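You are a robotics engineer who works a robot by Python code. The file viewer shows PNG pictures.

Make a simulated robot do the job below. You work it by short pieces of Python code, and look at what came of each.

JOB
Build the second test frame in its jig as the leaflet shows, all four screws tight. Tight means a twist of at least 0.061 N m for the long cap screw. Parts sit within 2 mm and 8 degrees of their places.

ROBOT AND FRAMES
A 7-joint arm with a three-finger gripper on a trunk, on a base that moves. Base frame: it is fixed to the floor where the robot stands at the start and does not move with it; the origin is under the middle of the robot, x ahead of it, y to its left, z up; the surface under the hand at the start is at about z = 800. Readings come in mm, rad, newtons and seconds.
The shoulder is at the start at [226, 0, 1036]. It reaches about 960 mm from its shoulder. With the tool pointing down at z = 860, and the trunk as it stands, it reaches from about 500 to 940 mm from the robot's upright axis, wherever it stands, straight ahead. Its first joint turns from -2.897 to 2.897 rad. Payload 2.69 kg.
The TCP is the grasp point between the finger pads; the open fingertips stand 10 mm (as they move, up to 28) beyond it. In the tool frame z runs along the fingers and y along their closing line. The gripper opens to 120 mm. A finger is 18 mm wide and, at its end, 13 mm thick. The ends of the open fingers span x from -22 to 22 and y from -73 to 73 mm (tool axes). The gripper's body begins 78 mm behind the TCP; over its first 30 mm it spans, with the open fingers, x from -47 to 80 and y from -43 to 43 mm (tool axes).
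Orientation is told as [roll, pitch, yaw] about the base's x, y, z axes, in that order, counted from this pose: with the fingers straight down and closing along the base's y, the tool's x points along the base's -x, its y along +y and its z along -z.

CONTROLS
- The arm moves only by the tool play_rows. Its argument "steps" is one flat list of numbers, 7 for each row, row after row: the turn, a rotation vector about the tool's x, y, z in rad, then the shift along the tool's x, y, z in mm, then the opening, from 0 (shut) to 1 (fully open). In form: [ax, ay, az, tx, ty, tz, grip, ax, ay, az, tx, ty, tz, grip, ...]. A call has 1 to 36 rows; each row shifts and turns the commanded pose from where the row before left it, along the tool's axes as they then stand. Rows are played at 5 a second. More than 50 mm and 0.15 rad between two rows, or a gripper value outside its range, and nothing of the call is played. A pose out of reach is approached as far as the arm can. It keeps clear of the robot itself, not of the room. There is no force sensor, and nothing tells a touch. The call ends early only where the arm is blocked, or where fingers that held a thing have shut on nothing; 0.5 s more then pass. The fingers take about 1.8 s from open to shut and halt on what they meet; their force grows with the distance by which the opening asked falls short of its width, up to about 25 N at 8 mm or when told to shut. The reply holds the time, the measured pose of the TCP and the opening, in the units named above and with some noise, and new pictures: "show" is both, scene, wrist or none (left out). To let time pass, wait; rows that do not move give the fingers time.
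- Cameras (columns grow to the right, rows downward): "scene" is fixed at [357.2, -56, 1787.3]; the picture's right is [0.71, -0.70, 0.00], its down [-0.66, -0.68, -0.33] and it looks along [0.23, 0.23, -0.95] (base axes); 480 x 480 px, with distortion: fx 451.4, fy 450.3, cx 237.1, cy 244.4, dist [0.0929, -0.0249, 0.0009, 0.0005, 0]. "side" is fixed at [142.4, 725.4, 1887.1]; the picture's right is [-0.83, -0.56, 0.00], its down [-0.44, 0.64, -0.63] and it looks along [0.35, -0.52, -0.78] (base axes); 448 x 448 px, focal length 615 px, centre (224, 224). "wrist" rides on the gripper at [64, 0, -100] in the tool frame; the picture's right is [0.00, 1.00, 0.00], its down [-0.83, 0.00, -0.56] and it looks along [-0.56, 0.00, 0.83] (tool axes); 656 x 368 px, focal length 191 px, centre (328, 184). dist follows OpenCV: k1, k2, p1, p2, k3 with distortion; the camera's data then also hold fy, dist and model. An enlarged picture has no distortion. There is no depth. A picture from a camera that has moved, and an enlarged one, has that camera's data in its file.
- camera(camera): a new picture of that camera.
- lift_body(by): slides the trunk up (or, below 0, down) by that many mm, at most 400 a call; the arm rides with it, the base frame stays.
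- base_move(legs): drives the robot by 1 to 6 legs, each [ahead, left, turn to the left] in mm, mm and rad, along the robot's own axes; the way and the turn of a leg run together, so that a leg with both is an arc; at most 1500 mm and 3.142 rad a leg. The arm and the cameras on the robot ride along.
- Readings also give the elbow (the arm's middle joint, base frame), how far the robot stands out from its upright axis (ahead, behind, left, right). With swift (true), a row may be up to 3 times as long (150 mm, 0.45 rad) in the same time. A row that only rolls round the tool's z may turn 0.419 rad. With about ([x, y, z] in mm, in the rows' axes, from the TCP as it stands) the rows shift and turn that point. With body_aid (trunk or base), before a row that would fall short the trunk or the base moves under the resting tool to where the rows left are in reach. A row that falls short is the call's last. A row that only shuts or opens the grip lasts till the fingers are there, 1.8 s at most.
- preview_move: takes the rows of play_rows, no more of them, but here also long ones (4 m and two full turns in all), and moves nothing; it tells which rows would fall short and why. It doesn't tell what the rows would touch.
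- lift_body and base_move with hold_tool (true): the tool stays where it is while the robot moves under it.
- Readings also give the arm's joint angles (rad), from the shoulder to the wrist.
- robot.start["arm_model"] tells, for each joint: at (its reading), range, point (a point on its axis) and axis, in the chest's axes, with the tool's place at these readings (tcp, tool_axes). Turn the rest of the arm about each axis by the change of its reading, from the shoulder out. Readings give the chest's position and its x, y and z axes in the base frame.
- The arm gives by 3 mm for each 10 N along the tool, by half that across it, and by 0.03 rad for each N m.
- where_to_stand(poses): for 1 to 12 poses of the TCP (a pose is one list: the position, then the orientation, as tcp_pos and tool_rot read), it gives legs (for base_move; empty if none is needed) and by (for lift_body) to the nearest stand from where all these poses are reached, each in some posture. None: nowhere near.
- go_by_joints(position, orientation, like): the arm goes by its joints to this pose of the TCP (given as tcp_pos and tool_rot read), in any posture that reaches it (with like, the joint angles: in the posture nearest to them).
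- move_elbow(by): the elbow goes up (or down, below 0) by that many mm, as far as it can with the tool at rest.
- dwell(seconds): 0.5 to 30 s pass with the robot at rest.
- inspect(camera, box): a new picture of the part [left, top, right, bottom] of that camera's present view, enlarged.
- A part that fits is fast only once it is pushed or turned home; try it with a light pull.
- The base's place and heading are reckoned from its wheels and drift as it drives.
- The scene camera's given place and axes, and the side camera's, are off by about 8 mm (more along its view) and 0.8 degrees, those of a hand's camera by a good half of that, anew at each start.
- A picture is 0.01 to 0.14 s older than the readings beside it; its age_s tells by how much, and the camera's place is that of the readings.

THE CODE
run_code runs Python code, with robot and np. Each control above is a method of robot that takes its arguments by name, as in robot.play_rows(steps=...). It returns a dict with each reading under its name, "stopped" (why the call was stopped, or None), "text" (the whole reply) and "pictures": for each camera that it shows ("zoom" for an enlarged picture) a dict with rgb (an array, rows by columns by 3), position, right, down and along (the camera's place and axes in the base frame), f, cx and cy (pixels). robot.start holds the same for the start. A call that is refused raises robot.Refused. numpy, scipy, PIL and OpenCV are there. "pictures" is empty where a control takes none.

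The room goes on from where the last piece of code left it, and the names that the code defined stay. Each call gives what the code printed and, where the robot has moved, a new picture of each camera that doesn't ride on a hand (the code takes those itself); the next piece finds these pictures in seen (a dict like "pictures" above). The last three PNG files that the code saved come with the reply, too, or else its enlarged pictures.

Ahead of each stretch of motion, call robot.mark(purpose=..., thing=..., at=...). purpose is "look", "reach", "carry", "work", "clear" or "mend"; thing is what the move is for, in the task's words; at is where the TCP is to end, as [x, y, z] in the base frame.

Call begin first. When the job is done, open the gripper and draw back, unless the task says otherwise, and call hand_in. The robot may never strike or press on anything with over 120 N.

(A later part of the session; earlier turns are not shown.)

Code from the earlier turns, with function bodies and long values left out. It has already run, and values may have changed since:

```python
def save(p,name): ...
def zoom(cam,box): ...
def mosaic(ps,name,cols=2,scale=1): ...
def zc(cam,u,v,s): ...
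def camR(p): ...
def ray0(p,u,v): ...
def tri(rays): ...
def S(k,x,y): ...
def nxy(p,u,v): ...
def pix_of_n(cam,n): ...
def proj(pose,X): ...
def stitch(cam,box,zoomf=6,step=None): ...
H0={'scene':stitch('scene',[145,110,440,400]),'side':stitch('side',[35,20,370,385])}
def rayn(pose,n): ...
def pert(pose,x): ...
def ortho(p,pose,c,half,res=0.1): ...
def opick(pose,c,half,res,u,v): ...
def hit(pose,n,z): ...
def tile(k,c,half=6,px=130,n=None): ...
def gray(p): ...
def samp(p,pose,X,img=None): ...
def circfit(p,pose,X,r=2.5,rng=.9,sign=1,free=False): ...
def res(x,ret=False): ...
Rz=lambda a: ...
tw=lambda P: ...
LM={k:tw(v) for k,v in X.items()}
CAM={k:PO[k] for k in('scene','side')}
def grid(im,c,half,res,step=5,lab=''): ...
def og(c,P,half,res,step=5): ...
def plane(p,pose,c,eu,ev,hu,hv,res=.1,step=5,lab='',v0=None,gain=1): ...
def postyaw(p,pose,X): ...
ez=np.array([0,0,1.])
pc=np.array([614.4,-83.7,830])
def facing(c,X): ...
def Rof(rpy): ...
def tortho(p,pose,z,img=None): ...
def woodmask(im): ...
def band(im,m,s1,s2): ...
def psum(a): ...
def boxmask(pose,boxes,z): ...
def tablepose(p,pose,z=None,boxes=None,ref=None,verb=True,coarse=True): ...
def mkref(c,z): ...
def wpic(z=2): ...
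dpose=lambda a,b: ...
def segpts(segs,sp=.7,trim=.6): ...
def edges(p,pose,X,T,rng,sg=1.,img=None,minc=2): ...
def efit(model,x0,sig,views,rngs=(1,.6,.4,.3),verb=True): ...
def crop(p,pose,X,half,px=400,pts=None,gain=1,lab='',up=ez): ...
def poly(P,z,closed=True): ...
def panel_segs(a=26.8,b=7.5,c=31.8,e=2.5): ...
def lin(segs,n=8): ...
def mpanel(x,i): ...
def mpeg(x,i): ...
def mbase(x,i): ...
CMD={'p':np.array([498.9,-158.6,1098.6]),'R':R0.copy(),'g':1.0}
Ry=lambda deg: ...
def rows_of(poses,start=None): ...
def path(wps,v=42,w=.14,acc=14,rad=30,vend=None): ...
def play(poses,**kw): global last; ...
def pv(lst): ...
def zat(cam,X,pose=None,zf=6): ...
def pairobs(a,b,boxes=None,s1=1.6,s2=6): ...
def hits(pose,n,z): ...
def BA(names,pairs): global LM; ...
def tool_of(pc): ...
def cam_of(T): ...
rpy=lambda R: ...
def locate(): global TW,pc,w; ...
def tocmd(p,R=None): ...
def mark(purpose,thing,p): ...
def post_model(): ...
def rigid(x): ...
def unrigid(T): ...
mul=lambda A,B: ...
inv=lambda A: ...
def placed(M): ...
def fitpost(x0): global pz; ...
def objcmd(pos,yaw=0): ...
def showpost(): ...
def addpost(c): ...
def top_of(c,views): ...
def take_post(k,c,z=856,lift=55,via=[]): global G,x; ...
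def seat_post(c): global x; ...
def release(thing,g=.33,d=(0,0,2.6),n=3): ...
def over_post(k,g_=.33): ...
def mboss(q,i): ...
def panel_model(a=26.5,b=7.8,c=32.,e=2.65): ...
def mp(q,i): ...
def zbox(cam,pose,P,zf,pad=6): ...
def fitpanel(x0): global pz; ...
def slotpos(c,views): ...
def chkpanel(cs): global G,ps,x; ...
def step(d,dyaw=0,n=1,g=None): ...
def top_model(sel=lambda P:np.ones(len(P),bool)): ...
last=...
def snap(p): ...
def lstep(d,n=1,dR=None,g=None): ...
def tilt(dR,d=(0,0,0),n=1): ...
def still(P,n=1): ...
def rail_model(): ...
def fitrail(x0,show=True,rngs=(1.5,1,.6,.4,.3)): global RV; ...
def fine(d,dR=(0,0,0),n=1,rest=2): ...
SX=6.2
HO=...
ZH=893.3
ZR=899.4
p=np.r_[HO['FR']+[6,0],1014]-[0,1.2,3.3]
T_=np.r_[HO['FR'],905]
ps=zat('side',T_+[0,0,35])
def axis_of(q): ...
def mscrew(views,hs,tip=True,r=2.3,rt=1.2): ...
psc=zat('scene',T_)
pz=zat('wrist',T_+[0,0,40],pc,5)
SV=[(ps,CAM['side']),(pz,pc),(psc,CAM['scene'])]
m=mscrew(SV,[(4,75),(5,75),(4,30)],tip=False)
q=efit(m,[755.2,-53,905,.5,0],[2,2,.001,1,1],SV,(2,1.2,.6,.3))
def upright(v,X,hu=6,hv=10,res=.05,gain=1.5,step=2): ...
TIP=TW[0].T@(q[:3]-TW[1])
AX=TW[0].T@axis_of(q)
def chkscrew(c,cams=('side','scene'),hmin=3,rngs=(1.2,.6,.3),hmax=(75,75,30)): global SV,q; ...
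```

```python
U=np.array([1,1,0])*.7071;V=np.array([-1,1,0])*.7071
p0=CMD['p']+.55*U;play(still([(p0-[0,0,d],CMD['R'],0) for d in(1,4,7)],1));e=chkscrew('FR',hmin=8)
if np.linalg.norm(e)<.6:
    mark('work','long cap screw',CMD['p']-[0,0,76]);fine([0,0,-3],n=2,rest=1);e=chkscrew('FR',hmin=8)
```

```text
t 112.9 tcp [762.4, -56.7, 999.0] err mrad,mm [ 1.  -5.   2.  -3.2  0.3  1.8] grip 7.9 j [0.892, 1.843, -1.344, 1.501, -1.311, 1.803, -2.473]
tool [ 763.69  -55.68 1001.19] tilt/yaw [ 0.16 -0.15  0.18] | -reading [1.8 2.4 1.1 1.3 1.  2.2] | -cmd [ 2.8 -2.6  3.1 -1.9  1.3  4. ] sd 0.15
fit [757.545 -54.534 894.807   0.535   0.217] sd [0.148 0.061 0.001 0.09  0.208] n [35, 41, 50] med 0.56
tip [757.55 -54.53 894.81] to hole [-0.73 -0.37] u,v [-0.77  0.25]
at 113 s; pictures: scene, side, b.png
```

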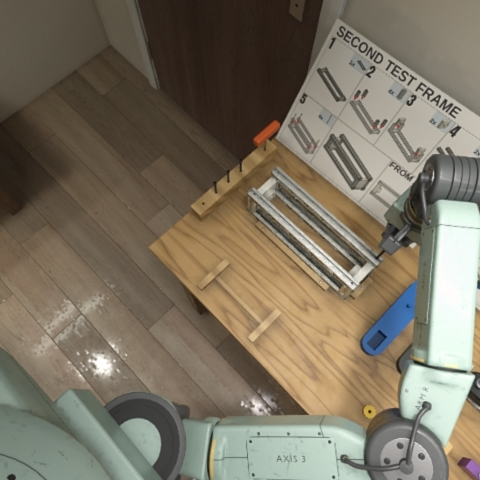

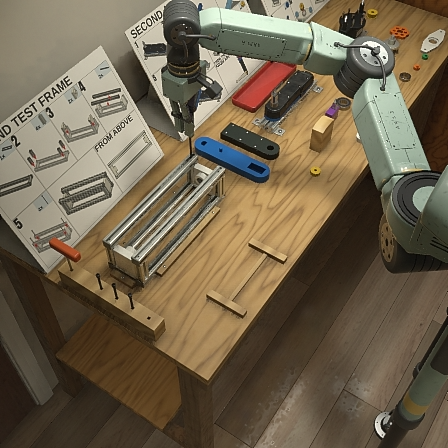

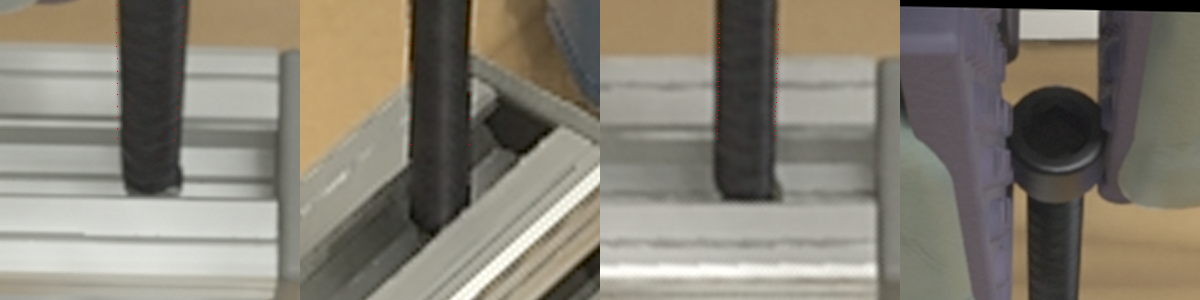

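```python
mark('work','long cap screw',CMD['p']-[0,0,76]);fine([0,0,-3],n=2,rest=1);e=chkscrew('FR',hmin=8)
```

```text
t 113.9 tcp [764.6, -57.1, 994.1] err mrad,mm [ 1.  -3.   2.  -1.  -0.1 -0.1] grip 7.9 j [0.892, 1.838, -1.347, 1.503, -1.314, 1.799, -2.473]
tool [764.19 -56.23 997.6 ] tilt/yaw [ 0.19 -0.12  0.17] | -reading [ 2.3  1.   1.  -0.4  0.9  3.5] | -cmd [ 3.3 -2.   3.  -1.4  0.7  3.4] sd 0.14
fit [757.885 -55.287 891.219   0.346   0.27 ] sd [0.158 0.056 0.001 0.085 0.207] n [50, 41, 50] med 0.48
tip [757.89 -55.29 891.22] to hole [-1.07  0.39] u,v [-0.48  1.03]
at 114 s; pictures: scene, side, b.png
```

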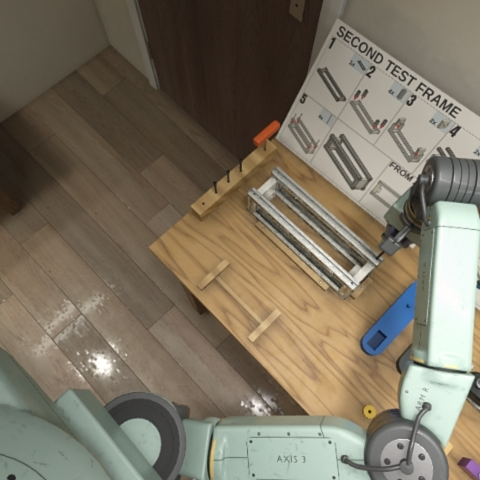

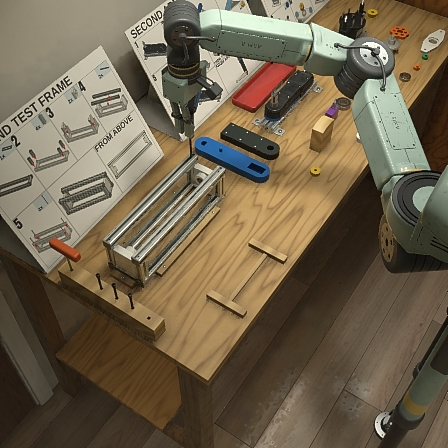

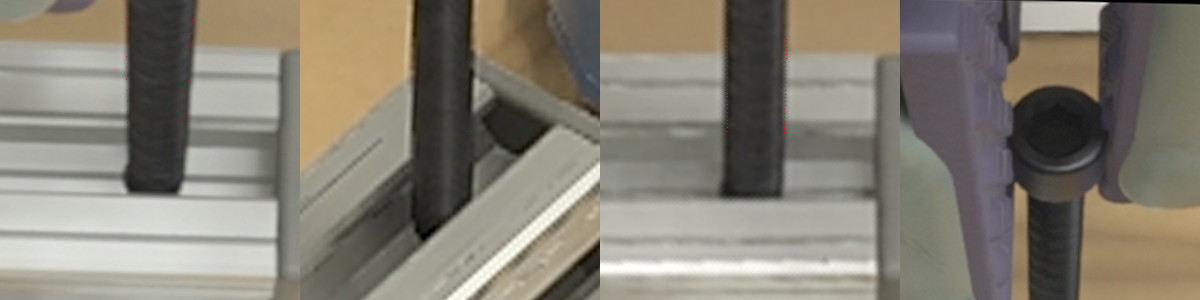

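```python
p0=CMD['p']+[-1.1,.7,0];play([(p0-[0,0,d],CMD['R'],0) for d in(2,6,10,12,14)]);e=chkscrew('FR')
if TW[1][2]-CMD['p'][2]<4.7:
    play(path([(CMD['p']+[0,0,824-q[2]],None,0)],v=12,acc=5));locate();print('tip z',(TW[1]+TW[0]@TIP)[2])
    X=np.r_[HO['FR'],ZR+8];mosaic([crop(zat('wrist',X,pc,5),pc,X,20,350,gain=1.4),crop(zat('side',X),CAM['side'],X,30,350,gain=1.2),crop(zat('scene',X),CAM['scene'],X,30,350,gain=1.2)],'a.png',3)
```

```text
t 115.2 tcp [763.4, -55.9, 980.6] err mrad,mm [ 0.  -5.   2.  -1.1  0.4  0.4] grip 7.9 j [0.901, 1.82, -1.36, 1.531, -1.326, 1.78, -2.463]
tool [762.61 -55.2  984.18] tilt/yaw [ 0.11 -0.17  0.19] | -reading [ 1.9  2.   1.3 -0.8  0.7  3.6] | -cmd [ 1.9 -3.   3.3 -1.9  1.1  4. ] sd 0.13
fit [756.415 -54.512 877.798   0.218   0.185] sd [0.23  0.086 0.001 0.11  0.278] n [48, 38, 50] med 0.46
tip [756.41 -54.51 877.8 ] to hole [ 0.41 -0.39] u,v [ 0.01 -0.56]
t 116.9 tcp [762.6, -55.7, 927.0] err mrad,mm [ 0.  -5.   2.  -1.9  0.6  0.6] grip 7.9 j [0.918, 1.751, -1.421, 1.597, -1.389, 1.709, -2.44]
tool [762.06 -54.75 930.14] tilt/yaw [ 0.12 -0.24  0.18] | -reading [ 2.   0.7  1.2 -0.5  1.   3.1] | -cmd [ 2.  -4.3  3.2 -2.4  1.5  3.7] sd 0.1
tip z 823.7455389091923
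at 117 s; pictures: scene, side, b.png, a.png
```

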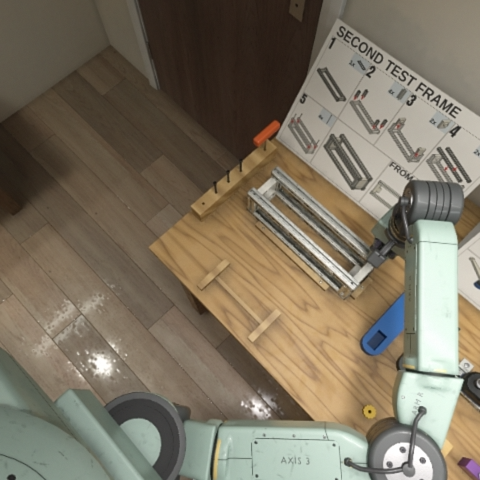

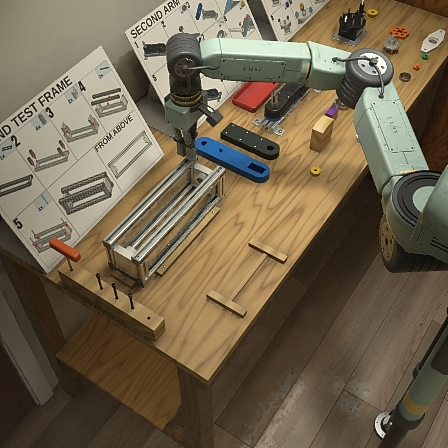

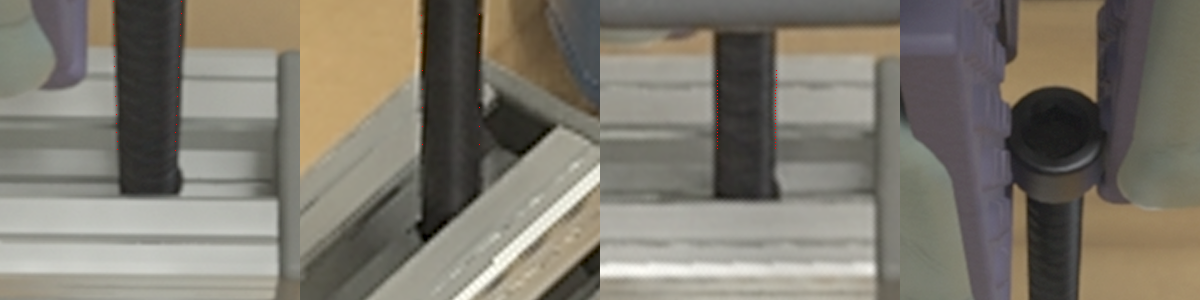

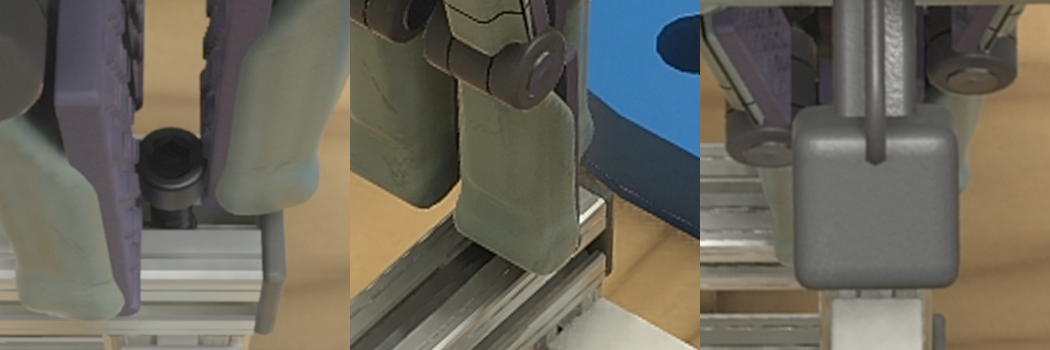

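```python
fine([.9,-.1,-2.2],n=1,rest=1);locate()
mark('clear','long cap screw',CMD['p']+[0,0,22])
play([(CMD['p'],CMD['R'],.18)]*3+path([(CMD['p']+[0,0,22],None,.18)])[:0]+[(CMD['p']+[0,0,d],CMD['R'],.18) for d in(6,16,22)]);locate()
def headviews(c,cams=('wrist','side'),z=906):
    X=np.r_[HO[c],z];return [(zat(k,X,pc if k=='wrist' else None),pc if k=='wrist' else CAM[k]) for k in cams]
HV=headviews('FR');X=np.r_[HO['FR'],906]
mosaic([crop(*v,X,10,400,gain=1.6) for v in HV]+[upright(v,X,10,10,.05) for v in HV],'a.png',4)
```

```text
t 117.6 tcp [763.6, -55.6, 925.3] err mrad,mm [ 0.  -3.   2.  -1.8  0.8  1.1] grip 7.9 j [0.916, 1.747, -1.424, 1.592, -1.391, 1.707, -2.443]
tool [763.55 -54.86 928.17] tilt/yaw [ 0.15 -0.14  0.18] | -reading [ 2.6  0.5  1.2 -0.1  0.7  2.9] | -cmd [ 2.6 -2.5  3.2 -1.9  1.5  4. ] sd 0.09
t 119.6 tcp [763.6, -56.8, 948.7] err mrad,mm [ 1.  -3.   2.  -1.8 -0.4  2.5] grip 21.6 j [0.911, 1.775, -1.398, 1.571, -1.365, 1.737, -2.45]
tool [763.26 -55.42 950.22] tilt/yaw [ 0.17 -0.12  0.21] | -reading [ 2.   0.9  1.6 -0.3  1.4  1.5] | -cmd [ 3.  -2.1  3.6 -2.1  0.9  4. ] sd 0.11
at 120 s; pictures: scene, side, a.png
```

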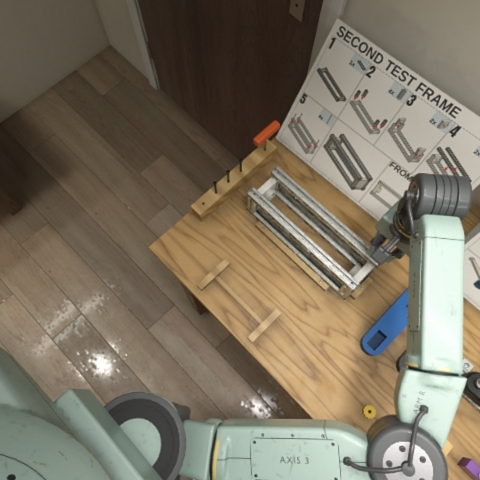

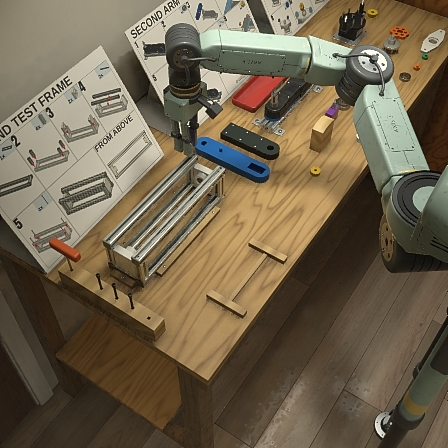

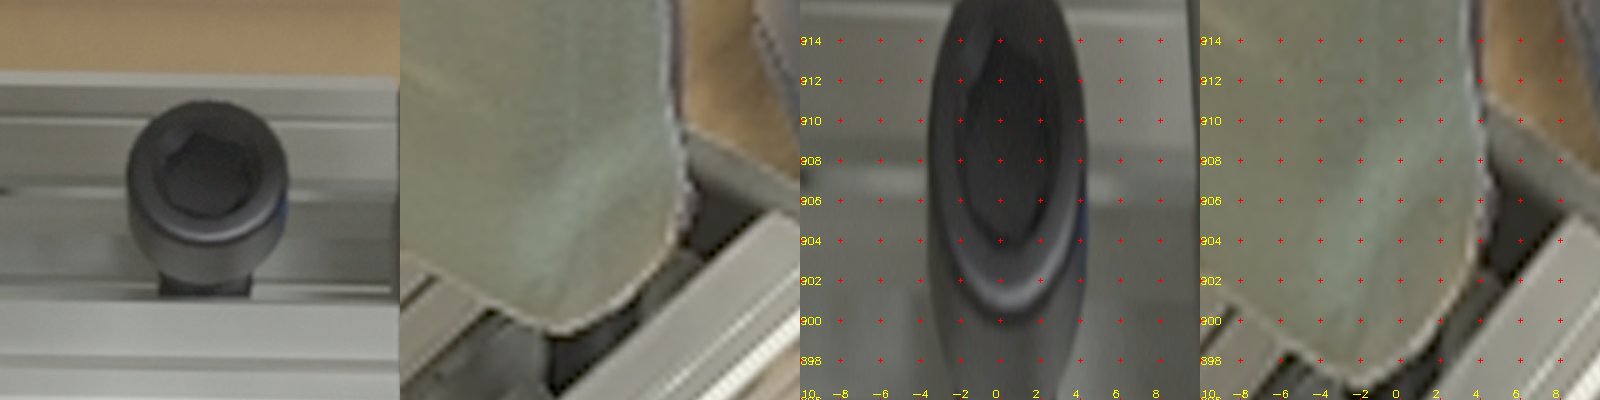

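```python
E2=np.array([-1,1.1,4.3])
def over_screw(k):
    gS=np.r_[LM[k][0]+SX,304.87,912.8];g=gS+[0,0,19]-E2;mark('reach','long cap screw',gS-E2)
    play(still(path([(np.r_[CMD['p'][:2],958],None,.18),(np.r_[g[:2],958],Ry(0),.18),(g,None,.18)],rad=16,vend=8),1));locate()
over_screw('S2')
HV=headviews('FR',('side','scene'));X=np.r_[HO['FR'],906]
mosaic([crop(*v,X,10,300,gain=1.6) for v in HV]+[upright(v,X,7.5,7.5,.05) for v in HV],'a.png',4)
```

```text
t 122.9 tcp [644.7, 302.5, 928.7] err mrad,mm [ 0.  -3.   2.  -2.4 -1.3  1.2] grip 21.6 j [0.244, 1.843, -1.485, 1.686, -1.295, 1.62, -1.686]
tool [644.21 304.11 930.93] tilt/yaw [ 0.11 -0.25  0.17] | -reading [ 2.  -1.3  1.  -0.5  1.6  2.2] | -cmd [ 2.  -4.3  3.  -2.9  0.3  3.4] sd 0.06
at 123 s; pictures: scene, side, a.png
```

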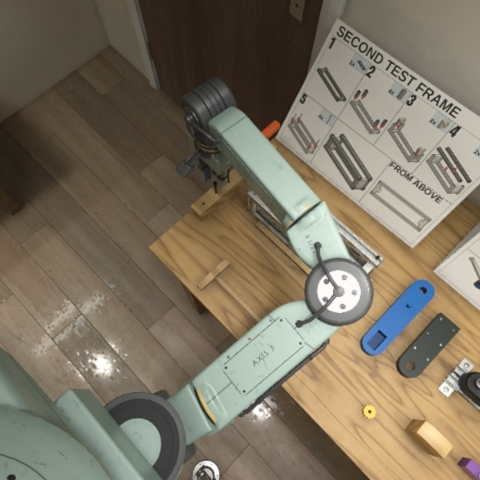

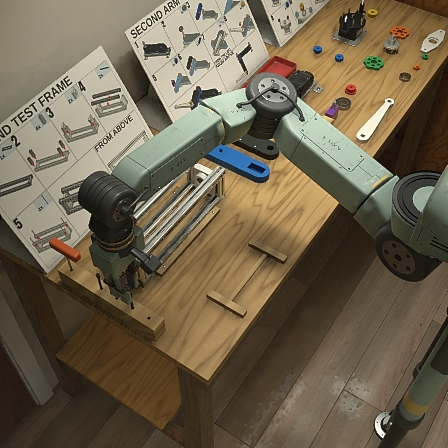

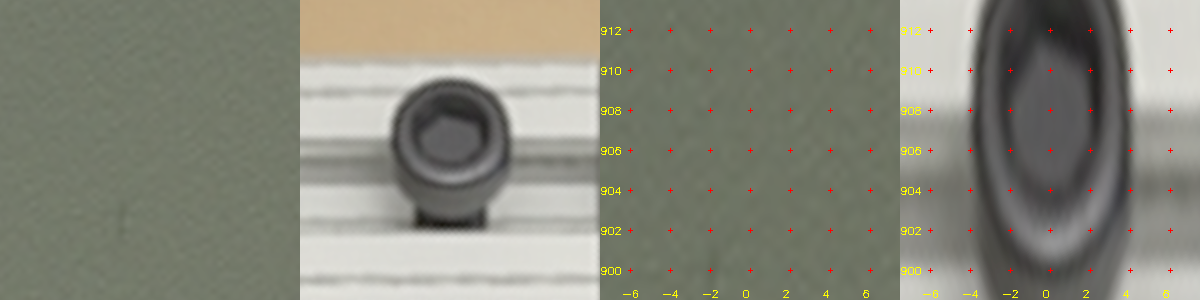

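```python
def take_screw(k,c):
    global TIP,AX
    p,R=tocmd([LM[k][0]+SX,304.87,912.8]);mark('reach','long cap screw',p)
    play(path([(np.r_[p[:2],CMD['p'][2]-5],R,None),(p,R,None)],acc=8,rad=3)+[(p,R,0.)]);locate();assert 7<last['grip_width']<8.6
    TIP=TW[0].T@(np.r_[LM[k][0]-.3,304.87,807.1]-TW[1]);TIP[1]=.3;AX=TW[0].T@ez
    p,_=tocmd(np.r_[HO[c],903.5]-TW[0]@TIP);mark('carry','long cap screw',p-[0,0,82])
    play(still(path([(CMD['p']+[0,0,122],None,0),(p+[0,0,24],None,0),(p,None,0)],vend=6,rad=16,v=36,acc=9),2))
    return chkscrew(c,rngs=(2,1.2,.6,.3))
def holepos(c):
    for v in SV: 
        Q,r_,e_=circfit(*v,np.r_[HO[c],ZH]);print(Q[:2].round(2),round(r_,2),round(e_,2),end='; ')
    print()
e=take_screw('S2','NR');holepos('NR')
```

```text
t 124.5 tcp [647.2, 305.4, 911.5] err mrad,mm [ 1.  -5.   2.  -1.9  0.9  2.1] grip 7.9 j [0.243, 1.82, -1.51, 1.691, -1.319, 1.597, -1.684]
tool [646.87 305.42 913.68] tilt/yaw [ 0.13 -0.29  0.18] | -reading [ 1.3 -0.1  1.1 -0.3  0.   2.2] | -cmd [ 2.3 -5.1  3.1 -2.2  0.9  4.3] sd 0.07
t 128.8 tcp [689.9, -54.9, 1006.2] err mrad,mm [ 1.  -5.   2.  -1.7  1.4  0.4] grip 7.9 j [1.054, 1.834, -1.246, 1.775, -1.239, 1.817, -2.339]
tool [ 689.19  -54.85 1008.59] tilt/yaw [ 0.12 -0.23  0.19] | -reading [ 1.   0.9  1.3 -0.7  0.1  2.4] | -cmd [ 2.  -4.1  3.3 -2.4  1.4  2.8] sd 0.08
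fit [682.338 -55.294 902.022  -0.319  -0.03 ] sd [0.124 0.068 0.001 0.092 0.197] n [50, 39, 12] med 0.56
tip [682.34 -55.29 902.02] to hole [-0.14  0.44] u,v [0.22 0.41]
[682.82 -54.57] 2.5 0.2; [682.78 -54.59] 2.5 0.08; [683.89 -54.67] 2.41 0.34;
at 129 s; pictures: scene, side, b.png
```

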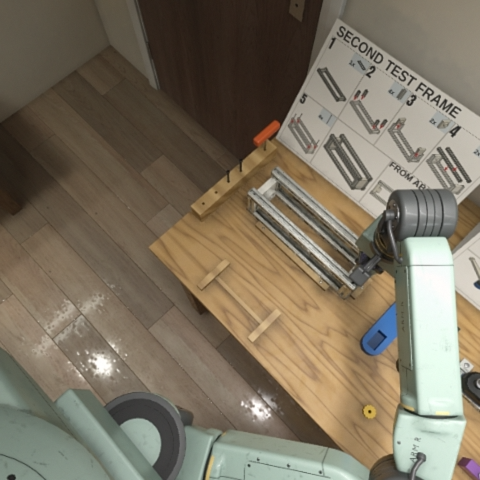

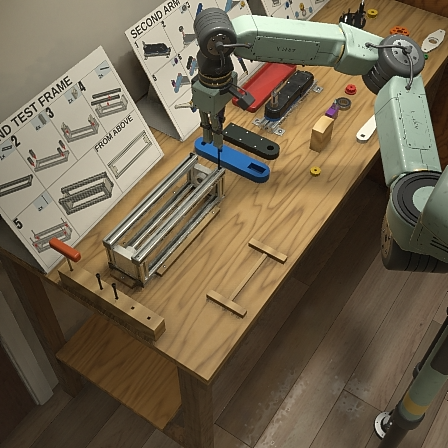

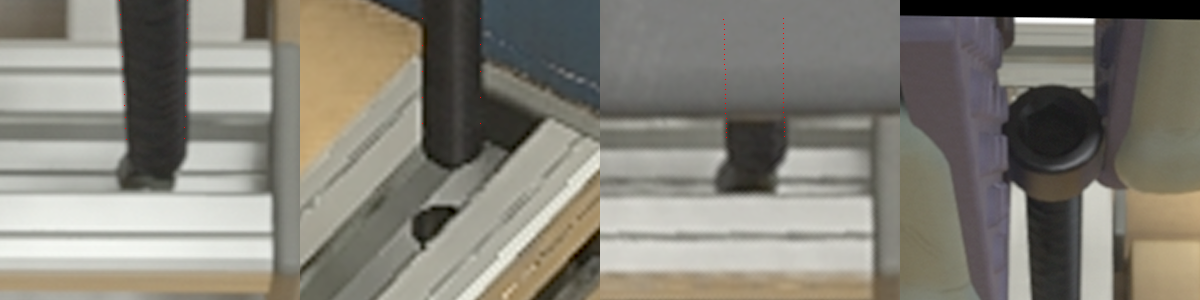

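```python
HO['NR']=np.array([682.78,-54.58])
def sz(): return TW[1][2]-CMD['p'][2]
def tipz(): return (TW[1]+TW[0]@TIP)[2]
def feed_screw(c,cams=('side',)):
    global TIP,AX
    TIP=TW[0].T@(q[:3]-TW[1]);AX=TW[0].T@axis_of(q);e=HO[c]-q[:2]
    mark('work','long cap screw',CMD['p']-[0,0,80])
    p0=CMD['p']+np.r_[e*(np.linalg.norm(e)>.45),0];D=q[2]-895.2
    play(still([(p0-[0,0,d],CMD['R'],0) for d in(.5,D*.5,D)],1));e=chkscrew(c,cams,hmin=8);s0=sz()
    if np.linalg.norm(e)>.85: print('not centred');return False
    fine([0,0,891-tipz()],n=2,rest=0);locate()
    if tipz()>892.2: print('caught at rail',tipz());chkscrew(c,cams);return False
    return feed2(c,cams)
def feed2(c,cams):
    hd=(TW[1]+TW[0]@(TIP+86*AX))[:2];p0=CMD['p']+np.r_[(HO[c]-hd)*.8,0];D=tipz()-877
    play([(p0-[0,0,d*D],CMD['R'],0) for d in(.15,.45,.72,.87,1)]);locate()
    if tipz()>878.3: print('caught at post',tipz());chkscrew(c,cams);return False
    return feed3(c)
def feed3(c):
    hd=(TW[1]+TW[0]@(TIP+86*AX))[:2]
    play(path([(CMD['p']+np.r_[(HO[c]-hd)*.8,928.6-TW[1][2]],None,0)],v=12,acc=5,vend=3));locate();print('tip z',tipz(),'head',TW[1]+TW[0]@(TIP+89*AX))
    X=np.r_[HO[c],ZR+8];mosaic([crop(zat('wrist',X,pc,5),pc,X,20,300,gain=1.4),crop(zat('side',X),CAM['side'],X,30,300,gain=1.2)],'a.png',2);return True
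feed_screw('NR')
```

```text
t 129.8 tcp [689.8, -55.4, 1000.2] err mrad,mm [ 0.  -5.   2.  -2.3  0.2  1.3] grip 7.9 j [1.054, 1.827, -1.255, 1.784, -1.248, 1.81, -2.335]
tool [ 689.95  -54.18 1002.44] tilt/yaw [ 0.07 -0.22  0.18] | -reading [1.1 1.2 1.1 0.2 1.2 2.2] | -cmd [ 1.1 -3.8  3.1 -2.1  1.4  3.5] sd 0.08
fit [682.976 -54.738 895.867  -0.43   -0.03 ] sd [0.137 0.087 0.001 0.108 0.2  ] n [50, 39] med 0.53
tip [682.98 -54.74 895.87] to hole [-0.2   0.16] u,v [-0.03  0.25]
t 130.5 tcp [690.8, -56.0, 994.1] err mrad,mm [ 0.  -5.  -0.  -1.3 -0.4  0. ] grip 7.9 j [1.065, 1.852, -1.285, 1.789, -1.23, 1.773, -2.344]
tool [689.94 -54.53 997.66] tilt/yaw [ 0.05 -0.21  0.13] | -reading [ 0.9  1.3  2.3 -0.9  1.5  3.6] | -cmd [ 0.9 -3.7  2.3 -2.1  1.   3.6] sd 0.08
t 131.8 tcp [689.5, -56.2, 981.5] err mrad,mm [ 1.  -5.   2.  -2.4 -0.6  1.5] grip 7.9 j [1.072, 1.833, -1.3, 1.812, -1.25, 1.756, -2.339]
tool [689.18 -54.93 983.95] tilt/yaw [ 0.16 -0.28  0.17] | -reading [ 1.9  0.2  0.9 -0.3  1.3  2.5] | -cmd [ 2.9 -4.8  2.9 -2.7  0.7  4. ] sd 0.08
t 133.8 tcp [690.2, -55.7, 925.8] err mrad,mm [ 1.  -3.   2.  -2.1 -0.3  1.2] grip 7.9 j [1.08, 1.763, -1.384, 1.873, -1.333, 1.686, -2.321]
tool [690.14 -54.56 928.45] tilt/yaw [ 0.12 -0.19  0.17] | -reading [ 1.1 -0.4  0.9 -0.1  1.1  2.7] | -cmd [ 2.2 -3.4  2.9 -2.1  0.8  3.8] sd 0.06
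tip z 821.8843260234897 head [683.23  -54.507 910.883]
at 134 s; pictures: scene, side, b.png, a.png
```

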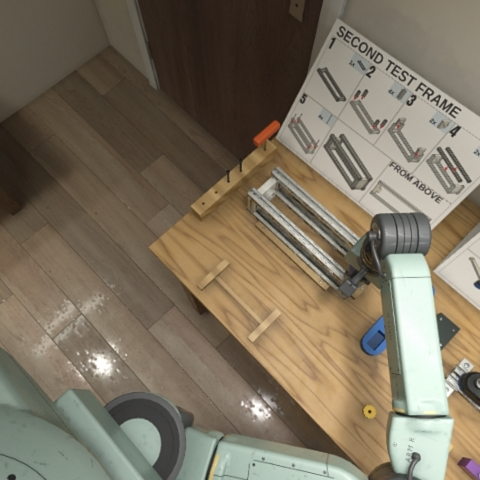

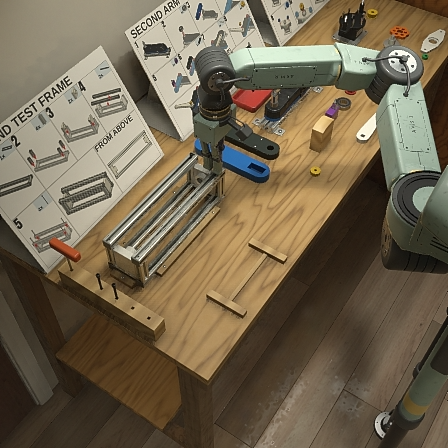

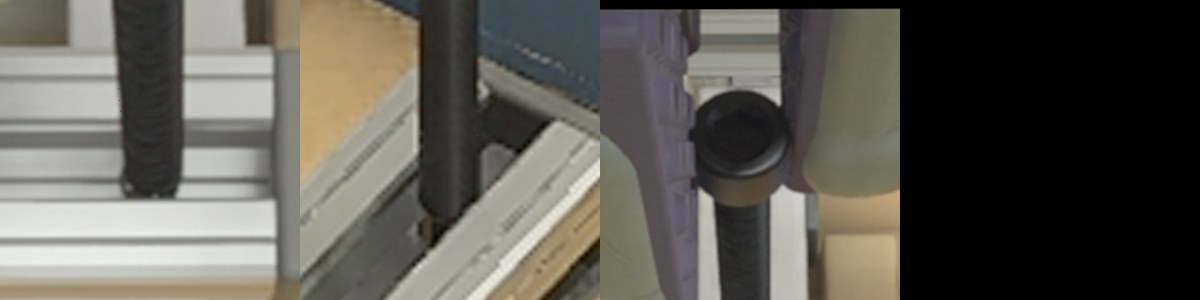

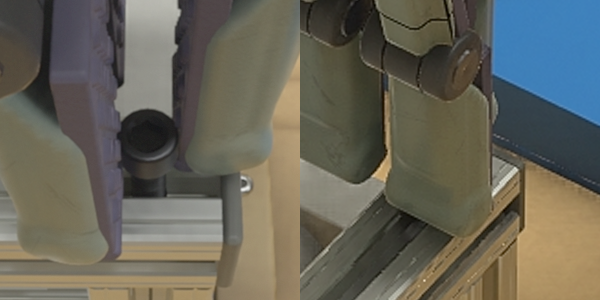

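```python
def drop_screw():
    mark('clear','long cap screw',CMD['p']+[0,0,30]);play([(CMD['p'],CMD['R'],.18)]*2)
E2=np.array([-2.4,.8,3.9])
drop_screw();over_screw('S3')
e=take_screw('S3','FL');holepos('FL')
```

```text
t 134.8 tcp [690.2, -55.7, 925.7] err mrad,mm [ 1.  -3.   2.  -2.1 -0.3  1.1] grip 21.6 j [1.08, 1.761, -1.384, 1.873, -1.333, 1.686, -2.321]
t 137.9 tcp [688.6, 304.1, 929.0] err mrad,mm [ 0.  -3.   2.  -0.1  0.   1.1] grip 21.6 j [0.209, 1.857, -1.536, 1.534, -1.29, 1.613, -1.81]
tool [687.76 304.81 931.68] tilt/yaw [ 0.12 -0.23  0.16] | -reading [ 2.2 -1.1  0.9 -0.8  0.7  2.7] | -cmd [ 2.2 -4.1  2.9 -1.   0.7  3.8] sd 0.11
t 139.5 tcp [687.0, 304.1, 909.8] err mrad,mm [ 0.  -3.   2.  -0.3 -0.   0.8] grip 8.1 j [0.215, 1.834, -1.557, 1.559, -1.309, 1.587, -1.796]
tool [685.66 305.21 913.24] tilt/yaw [ 0.08 -0.16  0.2 ] | -reading [ 1.4  0.2  1.5 -1.3  1.1  3.4] | -cmd [ 1.4 -2.8  3.5 -1.6  1.1  4.2] sd 0.08
t 142.4 tcp [762.0, 223.4, 1006.5] err mrad,mm [ 0.  -3.   2.  -2.4 -0.2  1.1] grip 8.1 j [0.297, 1.916, -1.459, 1.3, -1.264, 1.763, -2.091]
tool [ 762.06  224.9  1008.96] tilt/yaw [ 0.09 -0.14  0.2 ] | -reading [1.5 0.5 1.5 0.1 1.5 2.5] | -cmd [ 1.5 -2.5  3.5 -2.4  1.3  3.5] sd 0.22
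fit [756.283 224.819 902.825  -0.09   -0.096] sd [0.087 0.056 0.001 0.086 0.163] n [50, 43, 50] med 0.54
tip [756.28 224.82 902.82] to hole [0.66 0.28] u,v [ 0.66 -0.27]
[757.91 225.07] 2.49 0.32; [757.15 225.22] 2.57 0.08; [756.99 225.27] 2.66 0.15;
at 142 s; pictures: scene, side, b.png
```

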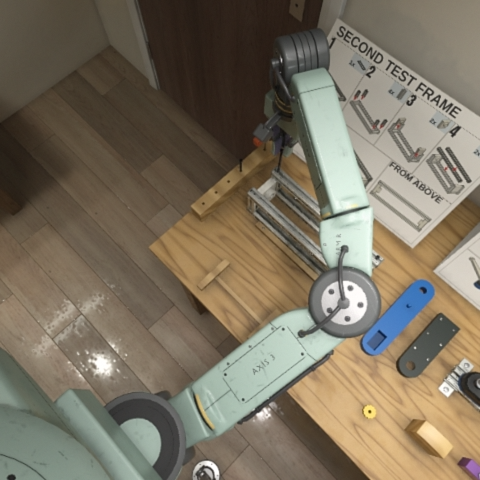

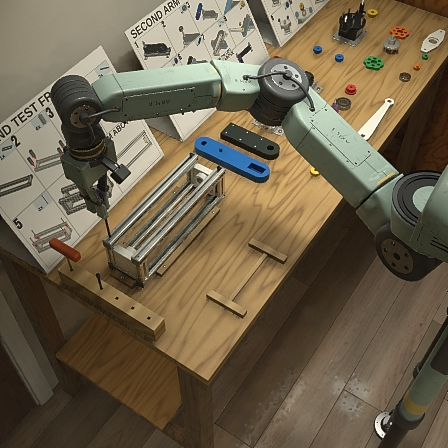

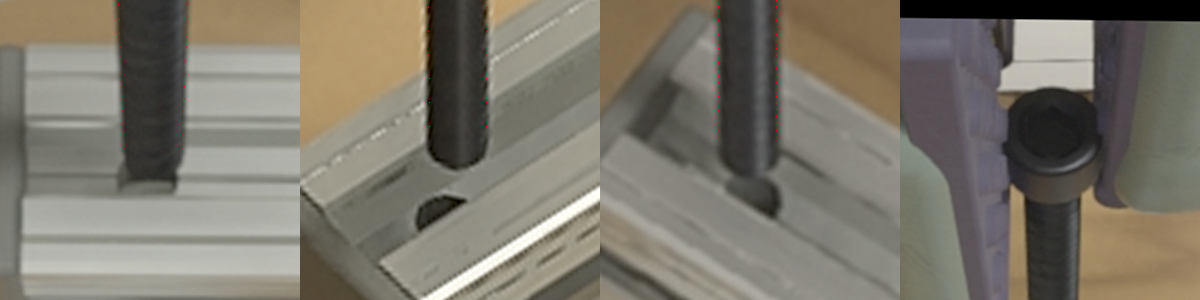

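```python
HO['FL']=np.array([757.05,225.22]);ok=feed_screw('FL',('side','scene'));print(ok)
```

```text
t 143.4 tcp [763.1, 224.8, 999.1] err mrad,mm [ 0.  -3.   2.  -2.1  0.8  1.3] grip 8.1 j [0.298, 1.908, -1.464, 1.311, -1.271, 1.752, -2.087]
tool [ 762.51  225.3  1001.54] tilt/yaw [ 0.07 -0.07  0.23] | -reading [ 1.2  1.7  2.  -0.6  0.5  2.4] | -cmd [ 1.2 -1.3  4.  -2.7  1.3  3.7] sd 0.23
fit [756.529 225.259 895.407  -0.251  -0.214] sd [0.1   0.06  0.001 0.089 0.169] n [50, 43, 50] med 0.43
tip [756.53 225.26 895.41] to hole [ 0.52 -0.04] u,v [ 0.34 -0.4 ]
t 144.1 tcp [762.8, 223.1, 994.0] err mrad,mm [ 0.  -3.   2.  -2.4 -0.9  0.6] grip 8.1 j [0.302, 1.901, -1.468, 1.316, -1.276, 1.745, -2.087]
tool [763.27 224.56 996.81] tilt/yaw [ 0.1  -0.08  0.2 ] | -reading [1.7 1.7 1.5 0.5 1.5 2.8] | -cmd [ 1.7 -1.3  3.5 -1.9  0.6  3.4] sd 0.22
t 145.4 tcp [763.2, 224.7, 979.5] err mrad,mm [ 0.  -3.   2.  -1.8  0.2 -0.2] grip 8.1 j [0.305, 1.883, -1.48, 1.339, -1.288, 1.724, -2.077]
tool [762.79 225.8  983.04] tilt/yaw [ 0.1  -0.14  0.21] | -reading [ 1.7  0.5  1.6 -0.4  1.1  3.5] | -cmd [ 1.7 -2.5  3.6 -2.2  1.3  3.3] sd 0.22
t 147.2 tcp [763.4, 224.0, 925.1] err mrad,mm [ 0.  -3.   2.  -1.7  0.  -0.2] grip 8.1 j [0.328, 1.813, -1.529, 1.408, -1.34, 1.649, -2.051]
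tool [762.8  224.81 928.38] tilt/yaw [ 0.1  -0.1   0.19] | -reading [ 1.7  1.3  1.2 -0.6  0.8  3.3] | -cmd [ 1.7 -1.7  3.2 -2.3  0.8  3.1] sd 0.17
tip z 822.249280588213 head [756.856 224.876 911.249]
True
at 147 s; pictures: scene, side, b.png, a.png
```

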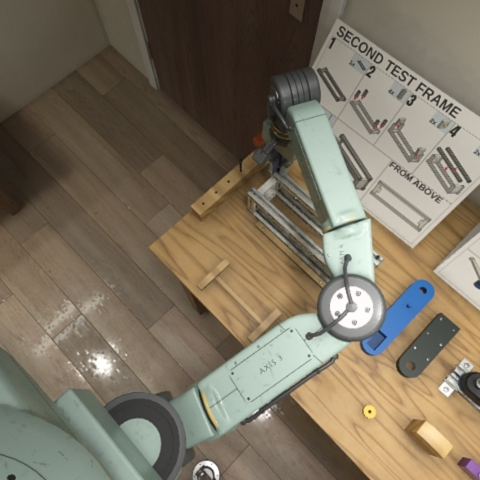

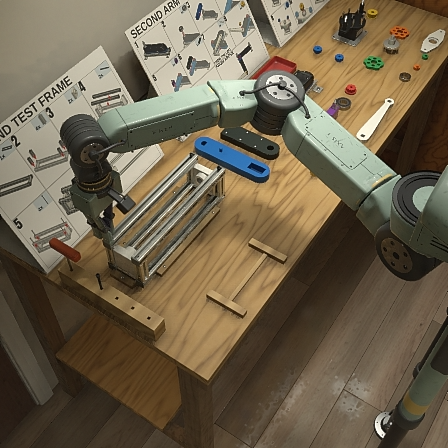

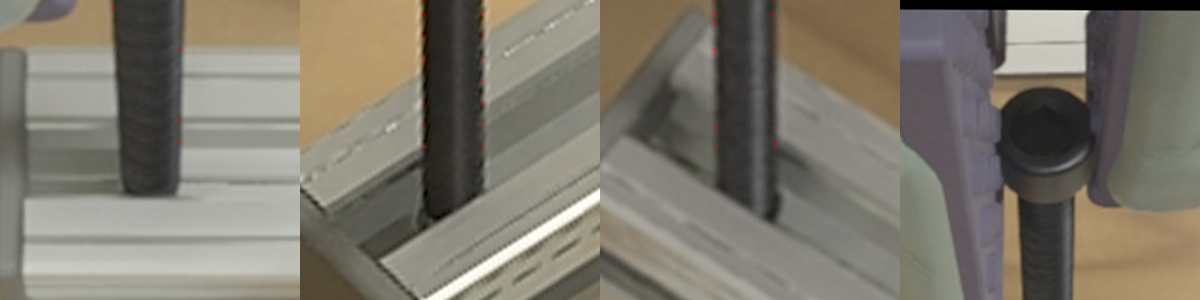

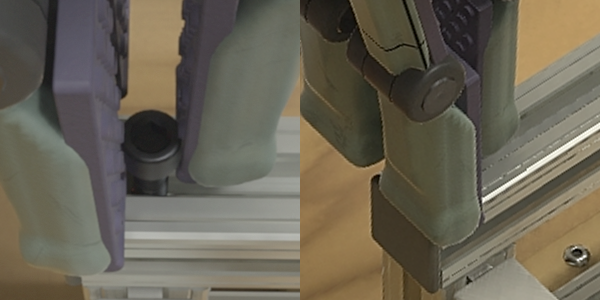

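```python
E2=np.array([-1.8,.9,3.9])
drop_screw();over_screw('S4')
KV0=[(zat('wrist',[800,305,890],pc,5),pc)]
e=take_screw('S4','NL');holepos('NL')
```

```text
t 148.2 tcp [763.4, 224.0, 925.1] err mrad,mm [ 0.  -3.   2.  -1.7  0.  -0.2] grip 21.6 j [0.328, 1.813, -1.529, 1.408, -1.34, 1.649, -2.051]
t 150.3 tcp [725.9, 304.9, 928.8] err mrad,mm [ 0.  -3.   2.  -2.2  0.9  0.9] grip 21.6 j [0.168, 1.824, -1.539, 1.388, -1.33, 1.646, -1.911]
tool [726.38 304.43 930.97] tilt/yaw [ 0.07 -0.08  0.16] | -reading [ 1.2  1.7  0.9  0.5 -0.5  2.2] | -cmd [ 1.2 -1.3  2.9 -1.7  0.5  3.1] sd 0.2
t 152.0 tcp [726.7, 305.0, 912.1] err mrad,mm [ 0.  -3.   2.  -1.3  0.6  2.4] grip 8.0 j [0.169, 1.803, -1.555, 1.405, -1.346, 1.623, -1.902]
tool [725.69 305.24 914.17] tilt/yaw [ 0.06 -0.12  0.2 ] | -reading [ 1.   0.9  1.4 -1.   0.2  2.1] | -cmd [ 1.  -2.1  3.4 -2.3  0.8  4.4] sd 0.16
t 154.9 tcp [688.5, 224.3, 1007.6] err mrad,mm [ 0.  -3.   2.  -2.   0.4  1.5] grip 8.0 j [0.407, 1.936, -1.386, 1.593, -1.199, 1.735, -1.894]
tool [ 688.54  225.66 1009.62] tilt/yaw [ 0.01 -0.1   0.21] | -reading [0.1 1.3 1.6 0.  1.4 2. ] | -cmd [ 0.1 -1.7  3.6 -2.   1.7  3.5] sd 0.09
fit [682.278 225.296 902.552  -0.307   0.03 ] sd [0.092 0.06  0.001 0.087 0.186] n [50, 39, 50] med 0.52
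tip [682.28 225.3  902.55] to hole [ 0.02 -0.15] u,v [-0.09 -0.12]
[683.62 225.48] 2.59 0.21; [683.02 225.72] 2.49 0.14; [682.71 225.86] 2.66 0.27;
at 155 s; pictures: scene, side, b.png
```

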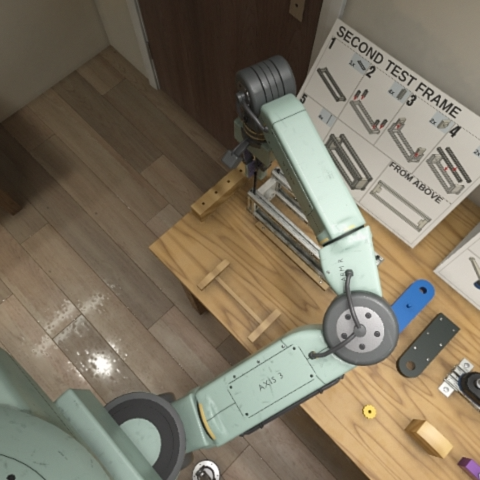

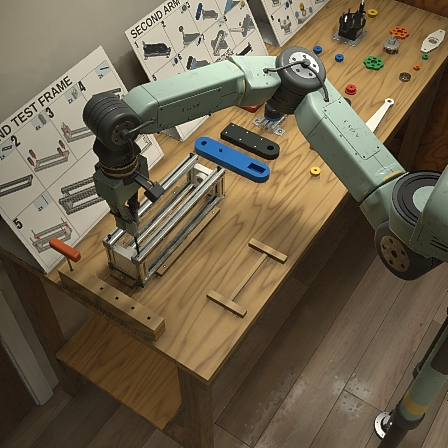

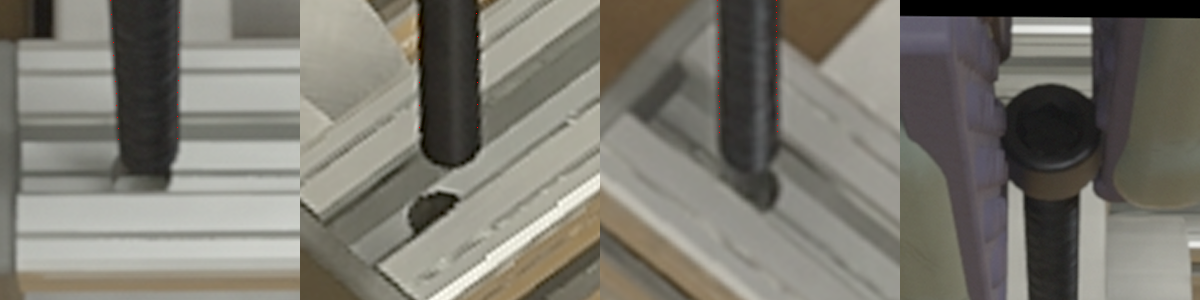

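```python
HO['NL']=np.array([682.85,225.45]);ok=feed_screw('NL',('side','scene'));print(ok)
```

```text
t 155.9 tcp [688.8, 224.4, 1000.4] err mrad,mm [ 0.  -3.   2.  -2.3  0.3  1.6] grip 8.0 j [0.408, 1.927, -1.395, 1.604, -1.208, 1.723, -1.89]
tool [ 689.02  225.68 1002.08] tilt/yaw [ 0.03 -0.14  0.19] | -reading [0.6 0.5 1.4 0.2 1.3 1.7] | -cmd [ 0.6 -2.5  3.4 -2.1  1.6  3.3] sd 0.1
fit [683.031 225.547 895.012  -0.243  -0.044] sd [0.112 0.068 0.001 0.103 0.21 ] n [50, 38, 50] med 0.53
tip [683.03 225.55 895.01] to hole [-0.18 -0.1 ] u,v [-0.2   0.06]
t 156.6 tcp [690.3, 224.2, 996.2] err mrad,mm [ 0.  -3.   2.  -0.8  0.1  1.4] grip 8.0 j [0.41, 1.922, -1.398, 1.609, -1.213, 1.719, -1.888]
tool [688.88 225.4  998.59] tilt/yaw [ 0.04 -0.19  0.2 ] | -reading [ 0.6 -0.3  1.5 -1.4  1.2  2.4] | -cmd [ 0.6 -3.3  3.4 -2.2  1.3  3.8] sd 0.09
t 157.9 tcp [689.0, 223.9, 980.2] err mrad,mm [ 0.  -3.   2.  -2.2 -0.1 -0. ] grip 8.0 j [0.414, 1.902, -1.415, 1.632, -1.23, 1.696, -1.88]
tool [689.06 225.48 983.38] tilt/yaw [ 0.06 -0.15  0.19] | -reading [1.  0.4 1.4 0.1 1.6 3.2] | -cmd [ 1.1 -2.6  3.4 -2.2  1.4  3.1] sd 0.1
t 159.8 tcp [689.7, 225.0, 925.9] err mrad,mm [ 0.  -3.   2.  -1.5  1.1  0.4] grip 8.0 j [0.424, 1.834, -1.482, 1.695, -1.3, 1.623, -1.857]
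tool [689.34 225.44 929.41] tilt/yaw [ 0.09 -0.12  0.19] | -reading [ 1.6  1.   1.4 -0.4  0.4  3.5] | -cmd [ 1.6 -2.   3.4 -1.9  1.5  3.9] sd 0.09
tip z 822.340640168953 head [683.139 225.582 911.34 ]
True
at 160 s; pictures: scene, side, b.png, a.png
```

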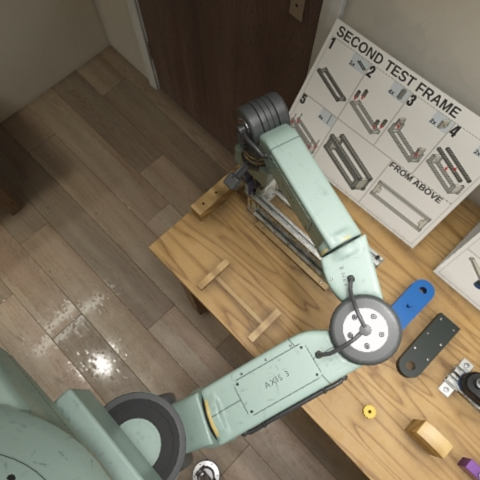

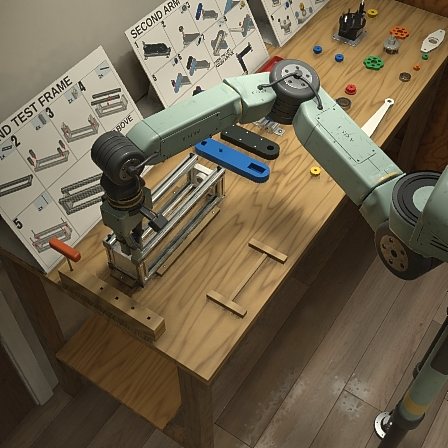

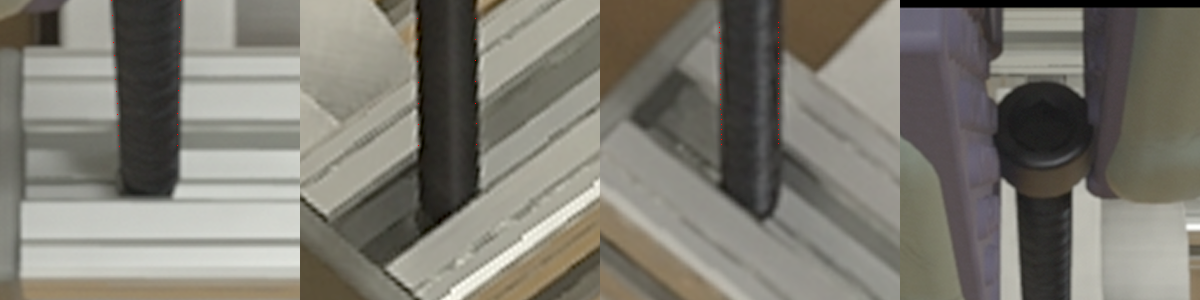

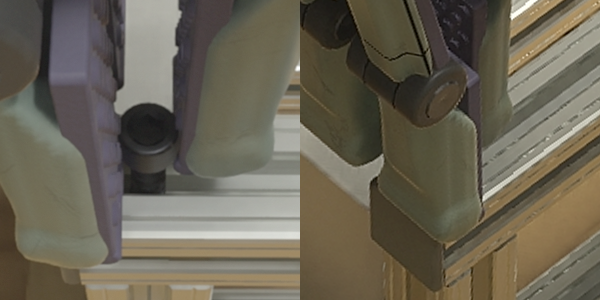

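```python
KV=[(H0['scene'],CAM['scene']),(H0['side'],CAM['side']),KV0[0]]
def mhandle(views):
    def f(q,i):
        R,t=rigid(q[:6]);L,b,h,r=q[6:10];o=R.T@(views[i][1][1]-t);P=[];T=[];hh=np.array([L,b,h])-r
        for ax in range(3):
            j,k=[a for a in range(3) if a!=ax];d=-o[[j,k]];d/=np.linalg.norm(d);n=np.array([-d[1],d[0]])
            for s in(-1,1):
                c=np.sign(s*n)*hh[[j,k]];dd=c-o[[j,k]];dd/=np.linalg.norm(dd);nn=s*np.array([-dd[1],dd[0]])
                c=np.sign(nn)*hh[[j,k]]+r*nn
                for u in np.linspace(-.95,.95,20 if ax==0 else 8):
                    p=np.zeros(3);p[ax]=u*hh[ax];p[[j,k]]=c;P.append(p);T.append(np.eye(3)[ax])
        return np.array(P)@R.T+t,np.array(T)@R.T
    return f
def orange(p):
    o=dict(p);f=p['rgb'].astype(np.float32);o['g']=300*(f[...,0]-f[...,1])/(f.sum(2)+60);return o
KO=[(orange(p),po) for p,po in KV];m=mhandle(KO)
kq=efit(m,[800,305,916,0,0,0,35,8,10,4],[2,2,2,1,1,1,2,2,2,1],KO[:2],(3,2,1,.5))
mosaic([crop(*v,[800,305,895],50,450,m(kq,i)[0]) for i,v in enumerate(KV)],'a.png',3)
mosaic([upright(v,[800,305,865],5,20,.08,step=0) for v in KV]+[grid(ortho(*v,[800,305,847.2],8,.04),[800,305,847.2],8,.04,2) for v in KV[:2]],'b.png',5,.7)
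```

```text
fit [799.688 305.024 916.656  -0.504  -0.335   0.155  35.389   8.659   9.911   4.237] sd [0.072 0.038 0.093 0.479 0.299 0.104 0.303 0.242 0.222 0.924] n [69, 72] med 0.15
at 160 s; pictures: a.png, b.png
```

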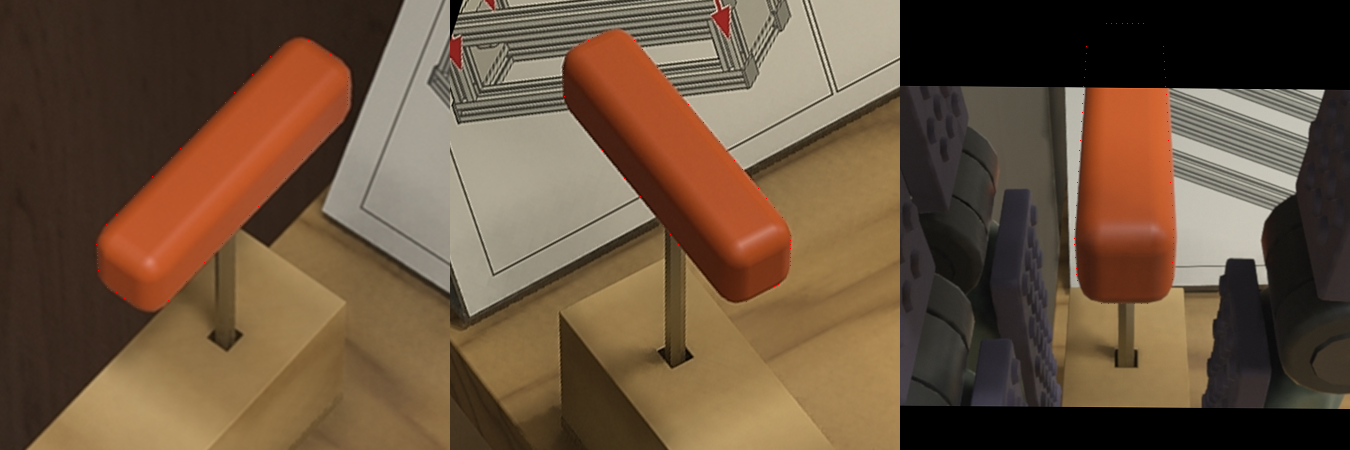

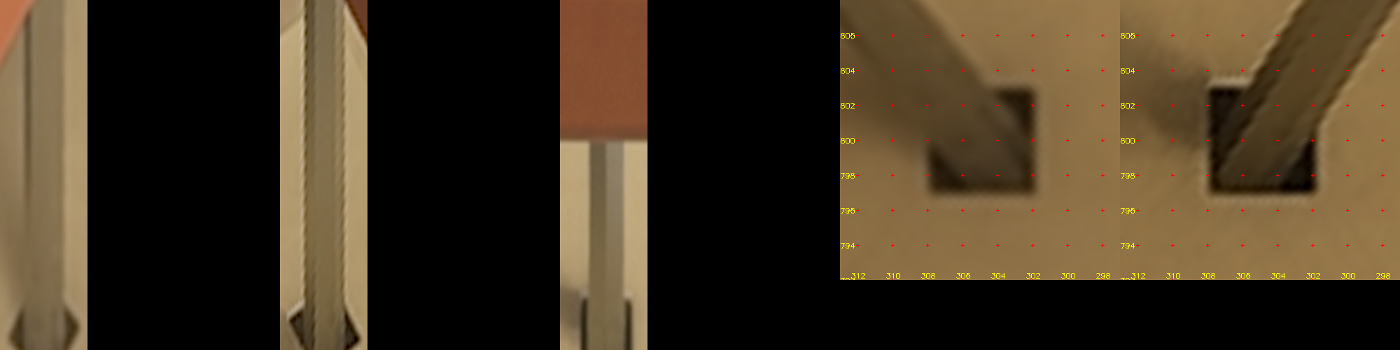

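```python
drop_screw()
gK=np.array([799.9,304.9,921.]);g=gK+[0,0,43]-E2;mark('reach','hex key',gK-E2)
play(still(path([(np.r_[CMD['p'][:2],968],None,.22),(g+[0,0,9],Ry(0),.3),(g,None,.3)],rad=18,vend=8),1));locate()
ims=[]
for c in('FL','NL','FR','NR'):
    HV=headviews(c,('wrist','side','scene'));X=np.r_[HO[c],908];ims.append(np.vstack([crop(*v,X,9,240,gain=1.6,lab=c) for v in HV]))
mosaic(ims,'a.png',4)
```

```text
t 160.8 tcp [689.6, 224.9, 925.7] err mrad,mm [ 0.  -3.   2.  -1.6  1.   0.2] grip 22.0 j [0.424, 1.834, -1.482, 1.695, -1.3, 1.623, -1.857]
t 163.1 tcp [799.1, 304.4, 961.4] err mrad,mm [-1.   4.   3.  -2.6  0.4  1.3] grip 34.2 j [0.012, 1.84, -1.56, 0.967, -1.351, 1.733, -2.171]
tool [799.98 305.46 964.64] tilt/yaw [0.04 0.27 0.22] | -reading [1.8 0.7 0.9 0.9 1.1 3.2] | -cmd [ 0.8  4.7  3.9 -1.7  1.5  4.5] sd 0.16
at 163 s; pictures: scene, side, a.png
```

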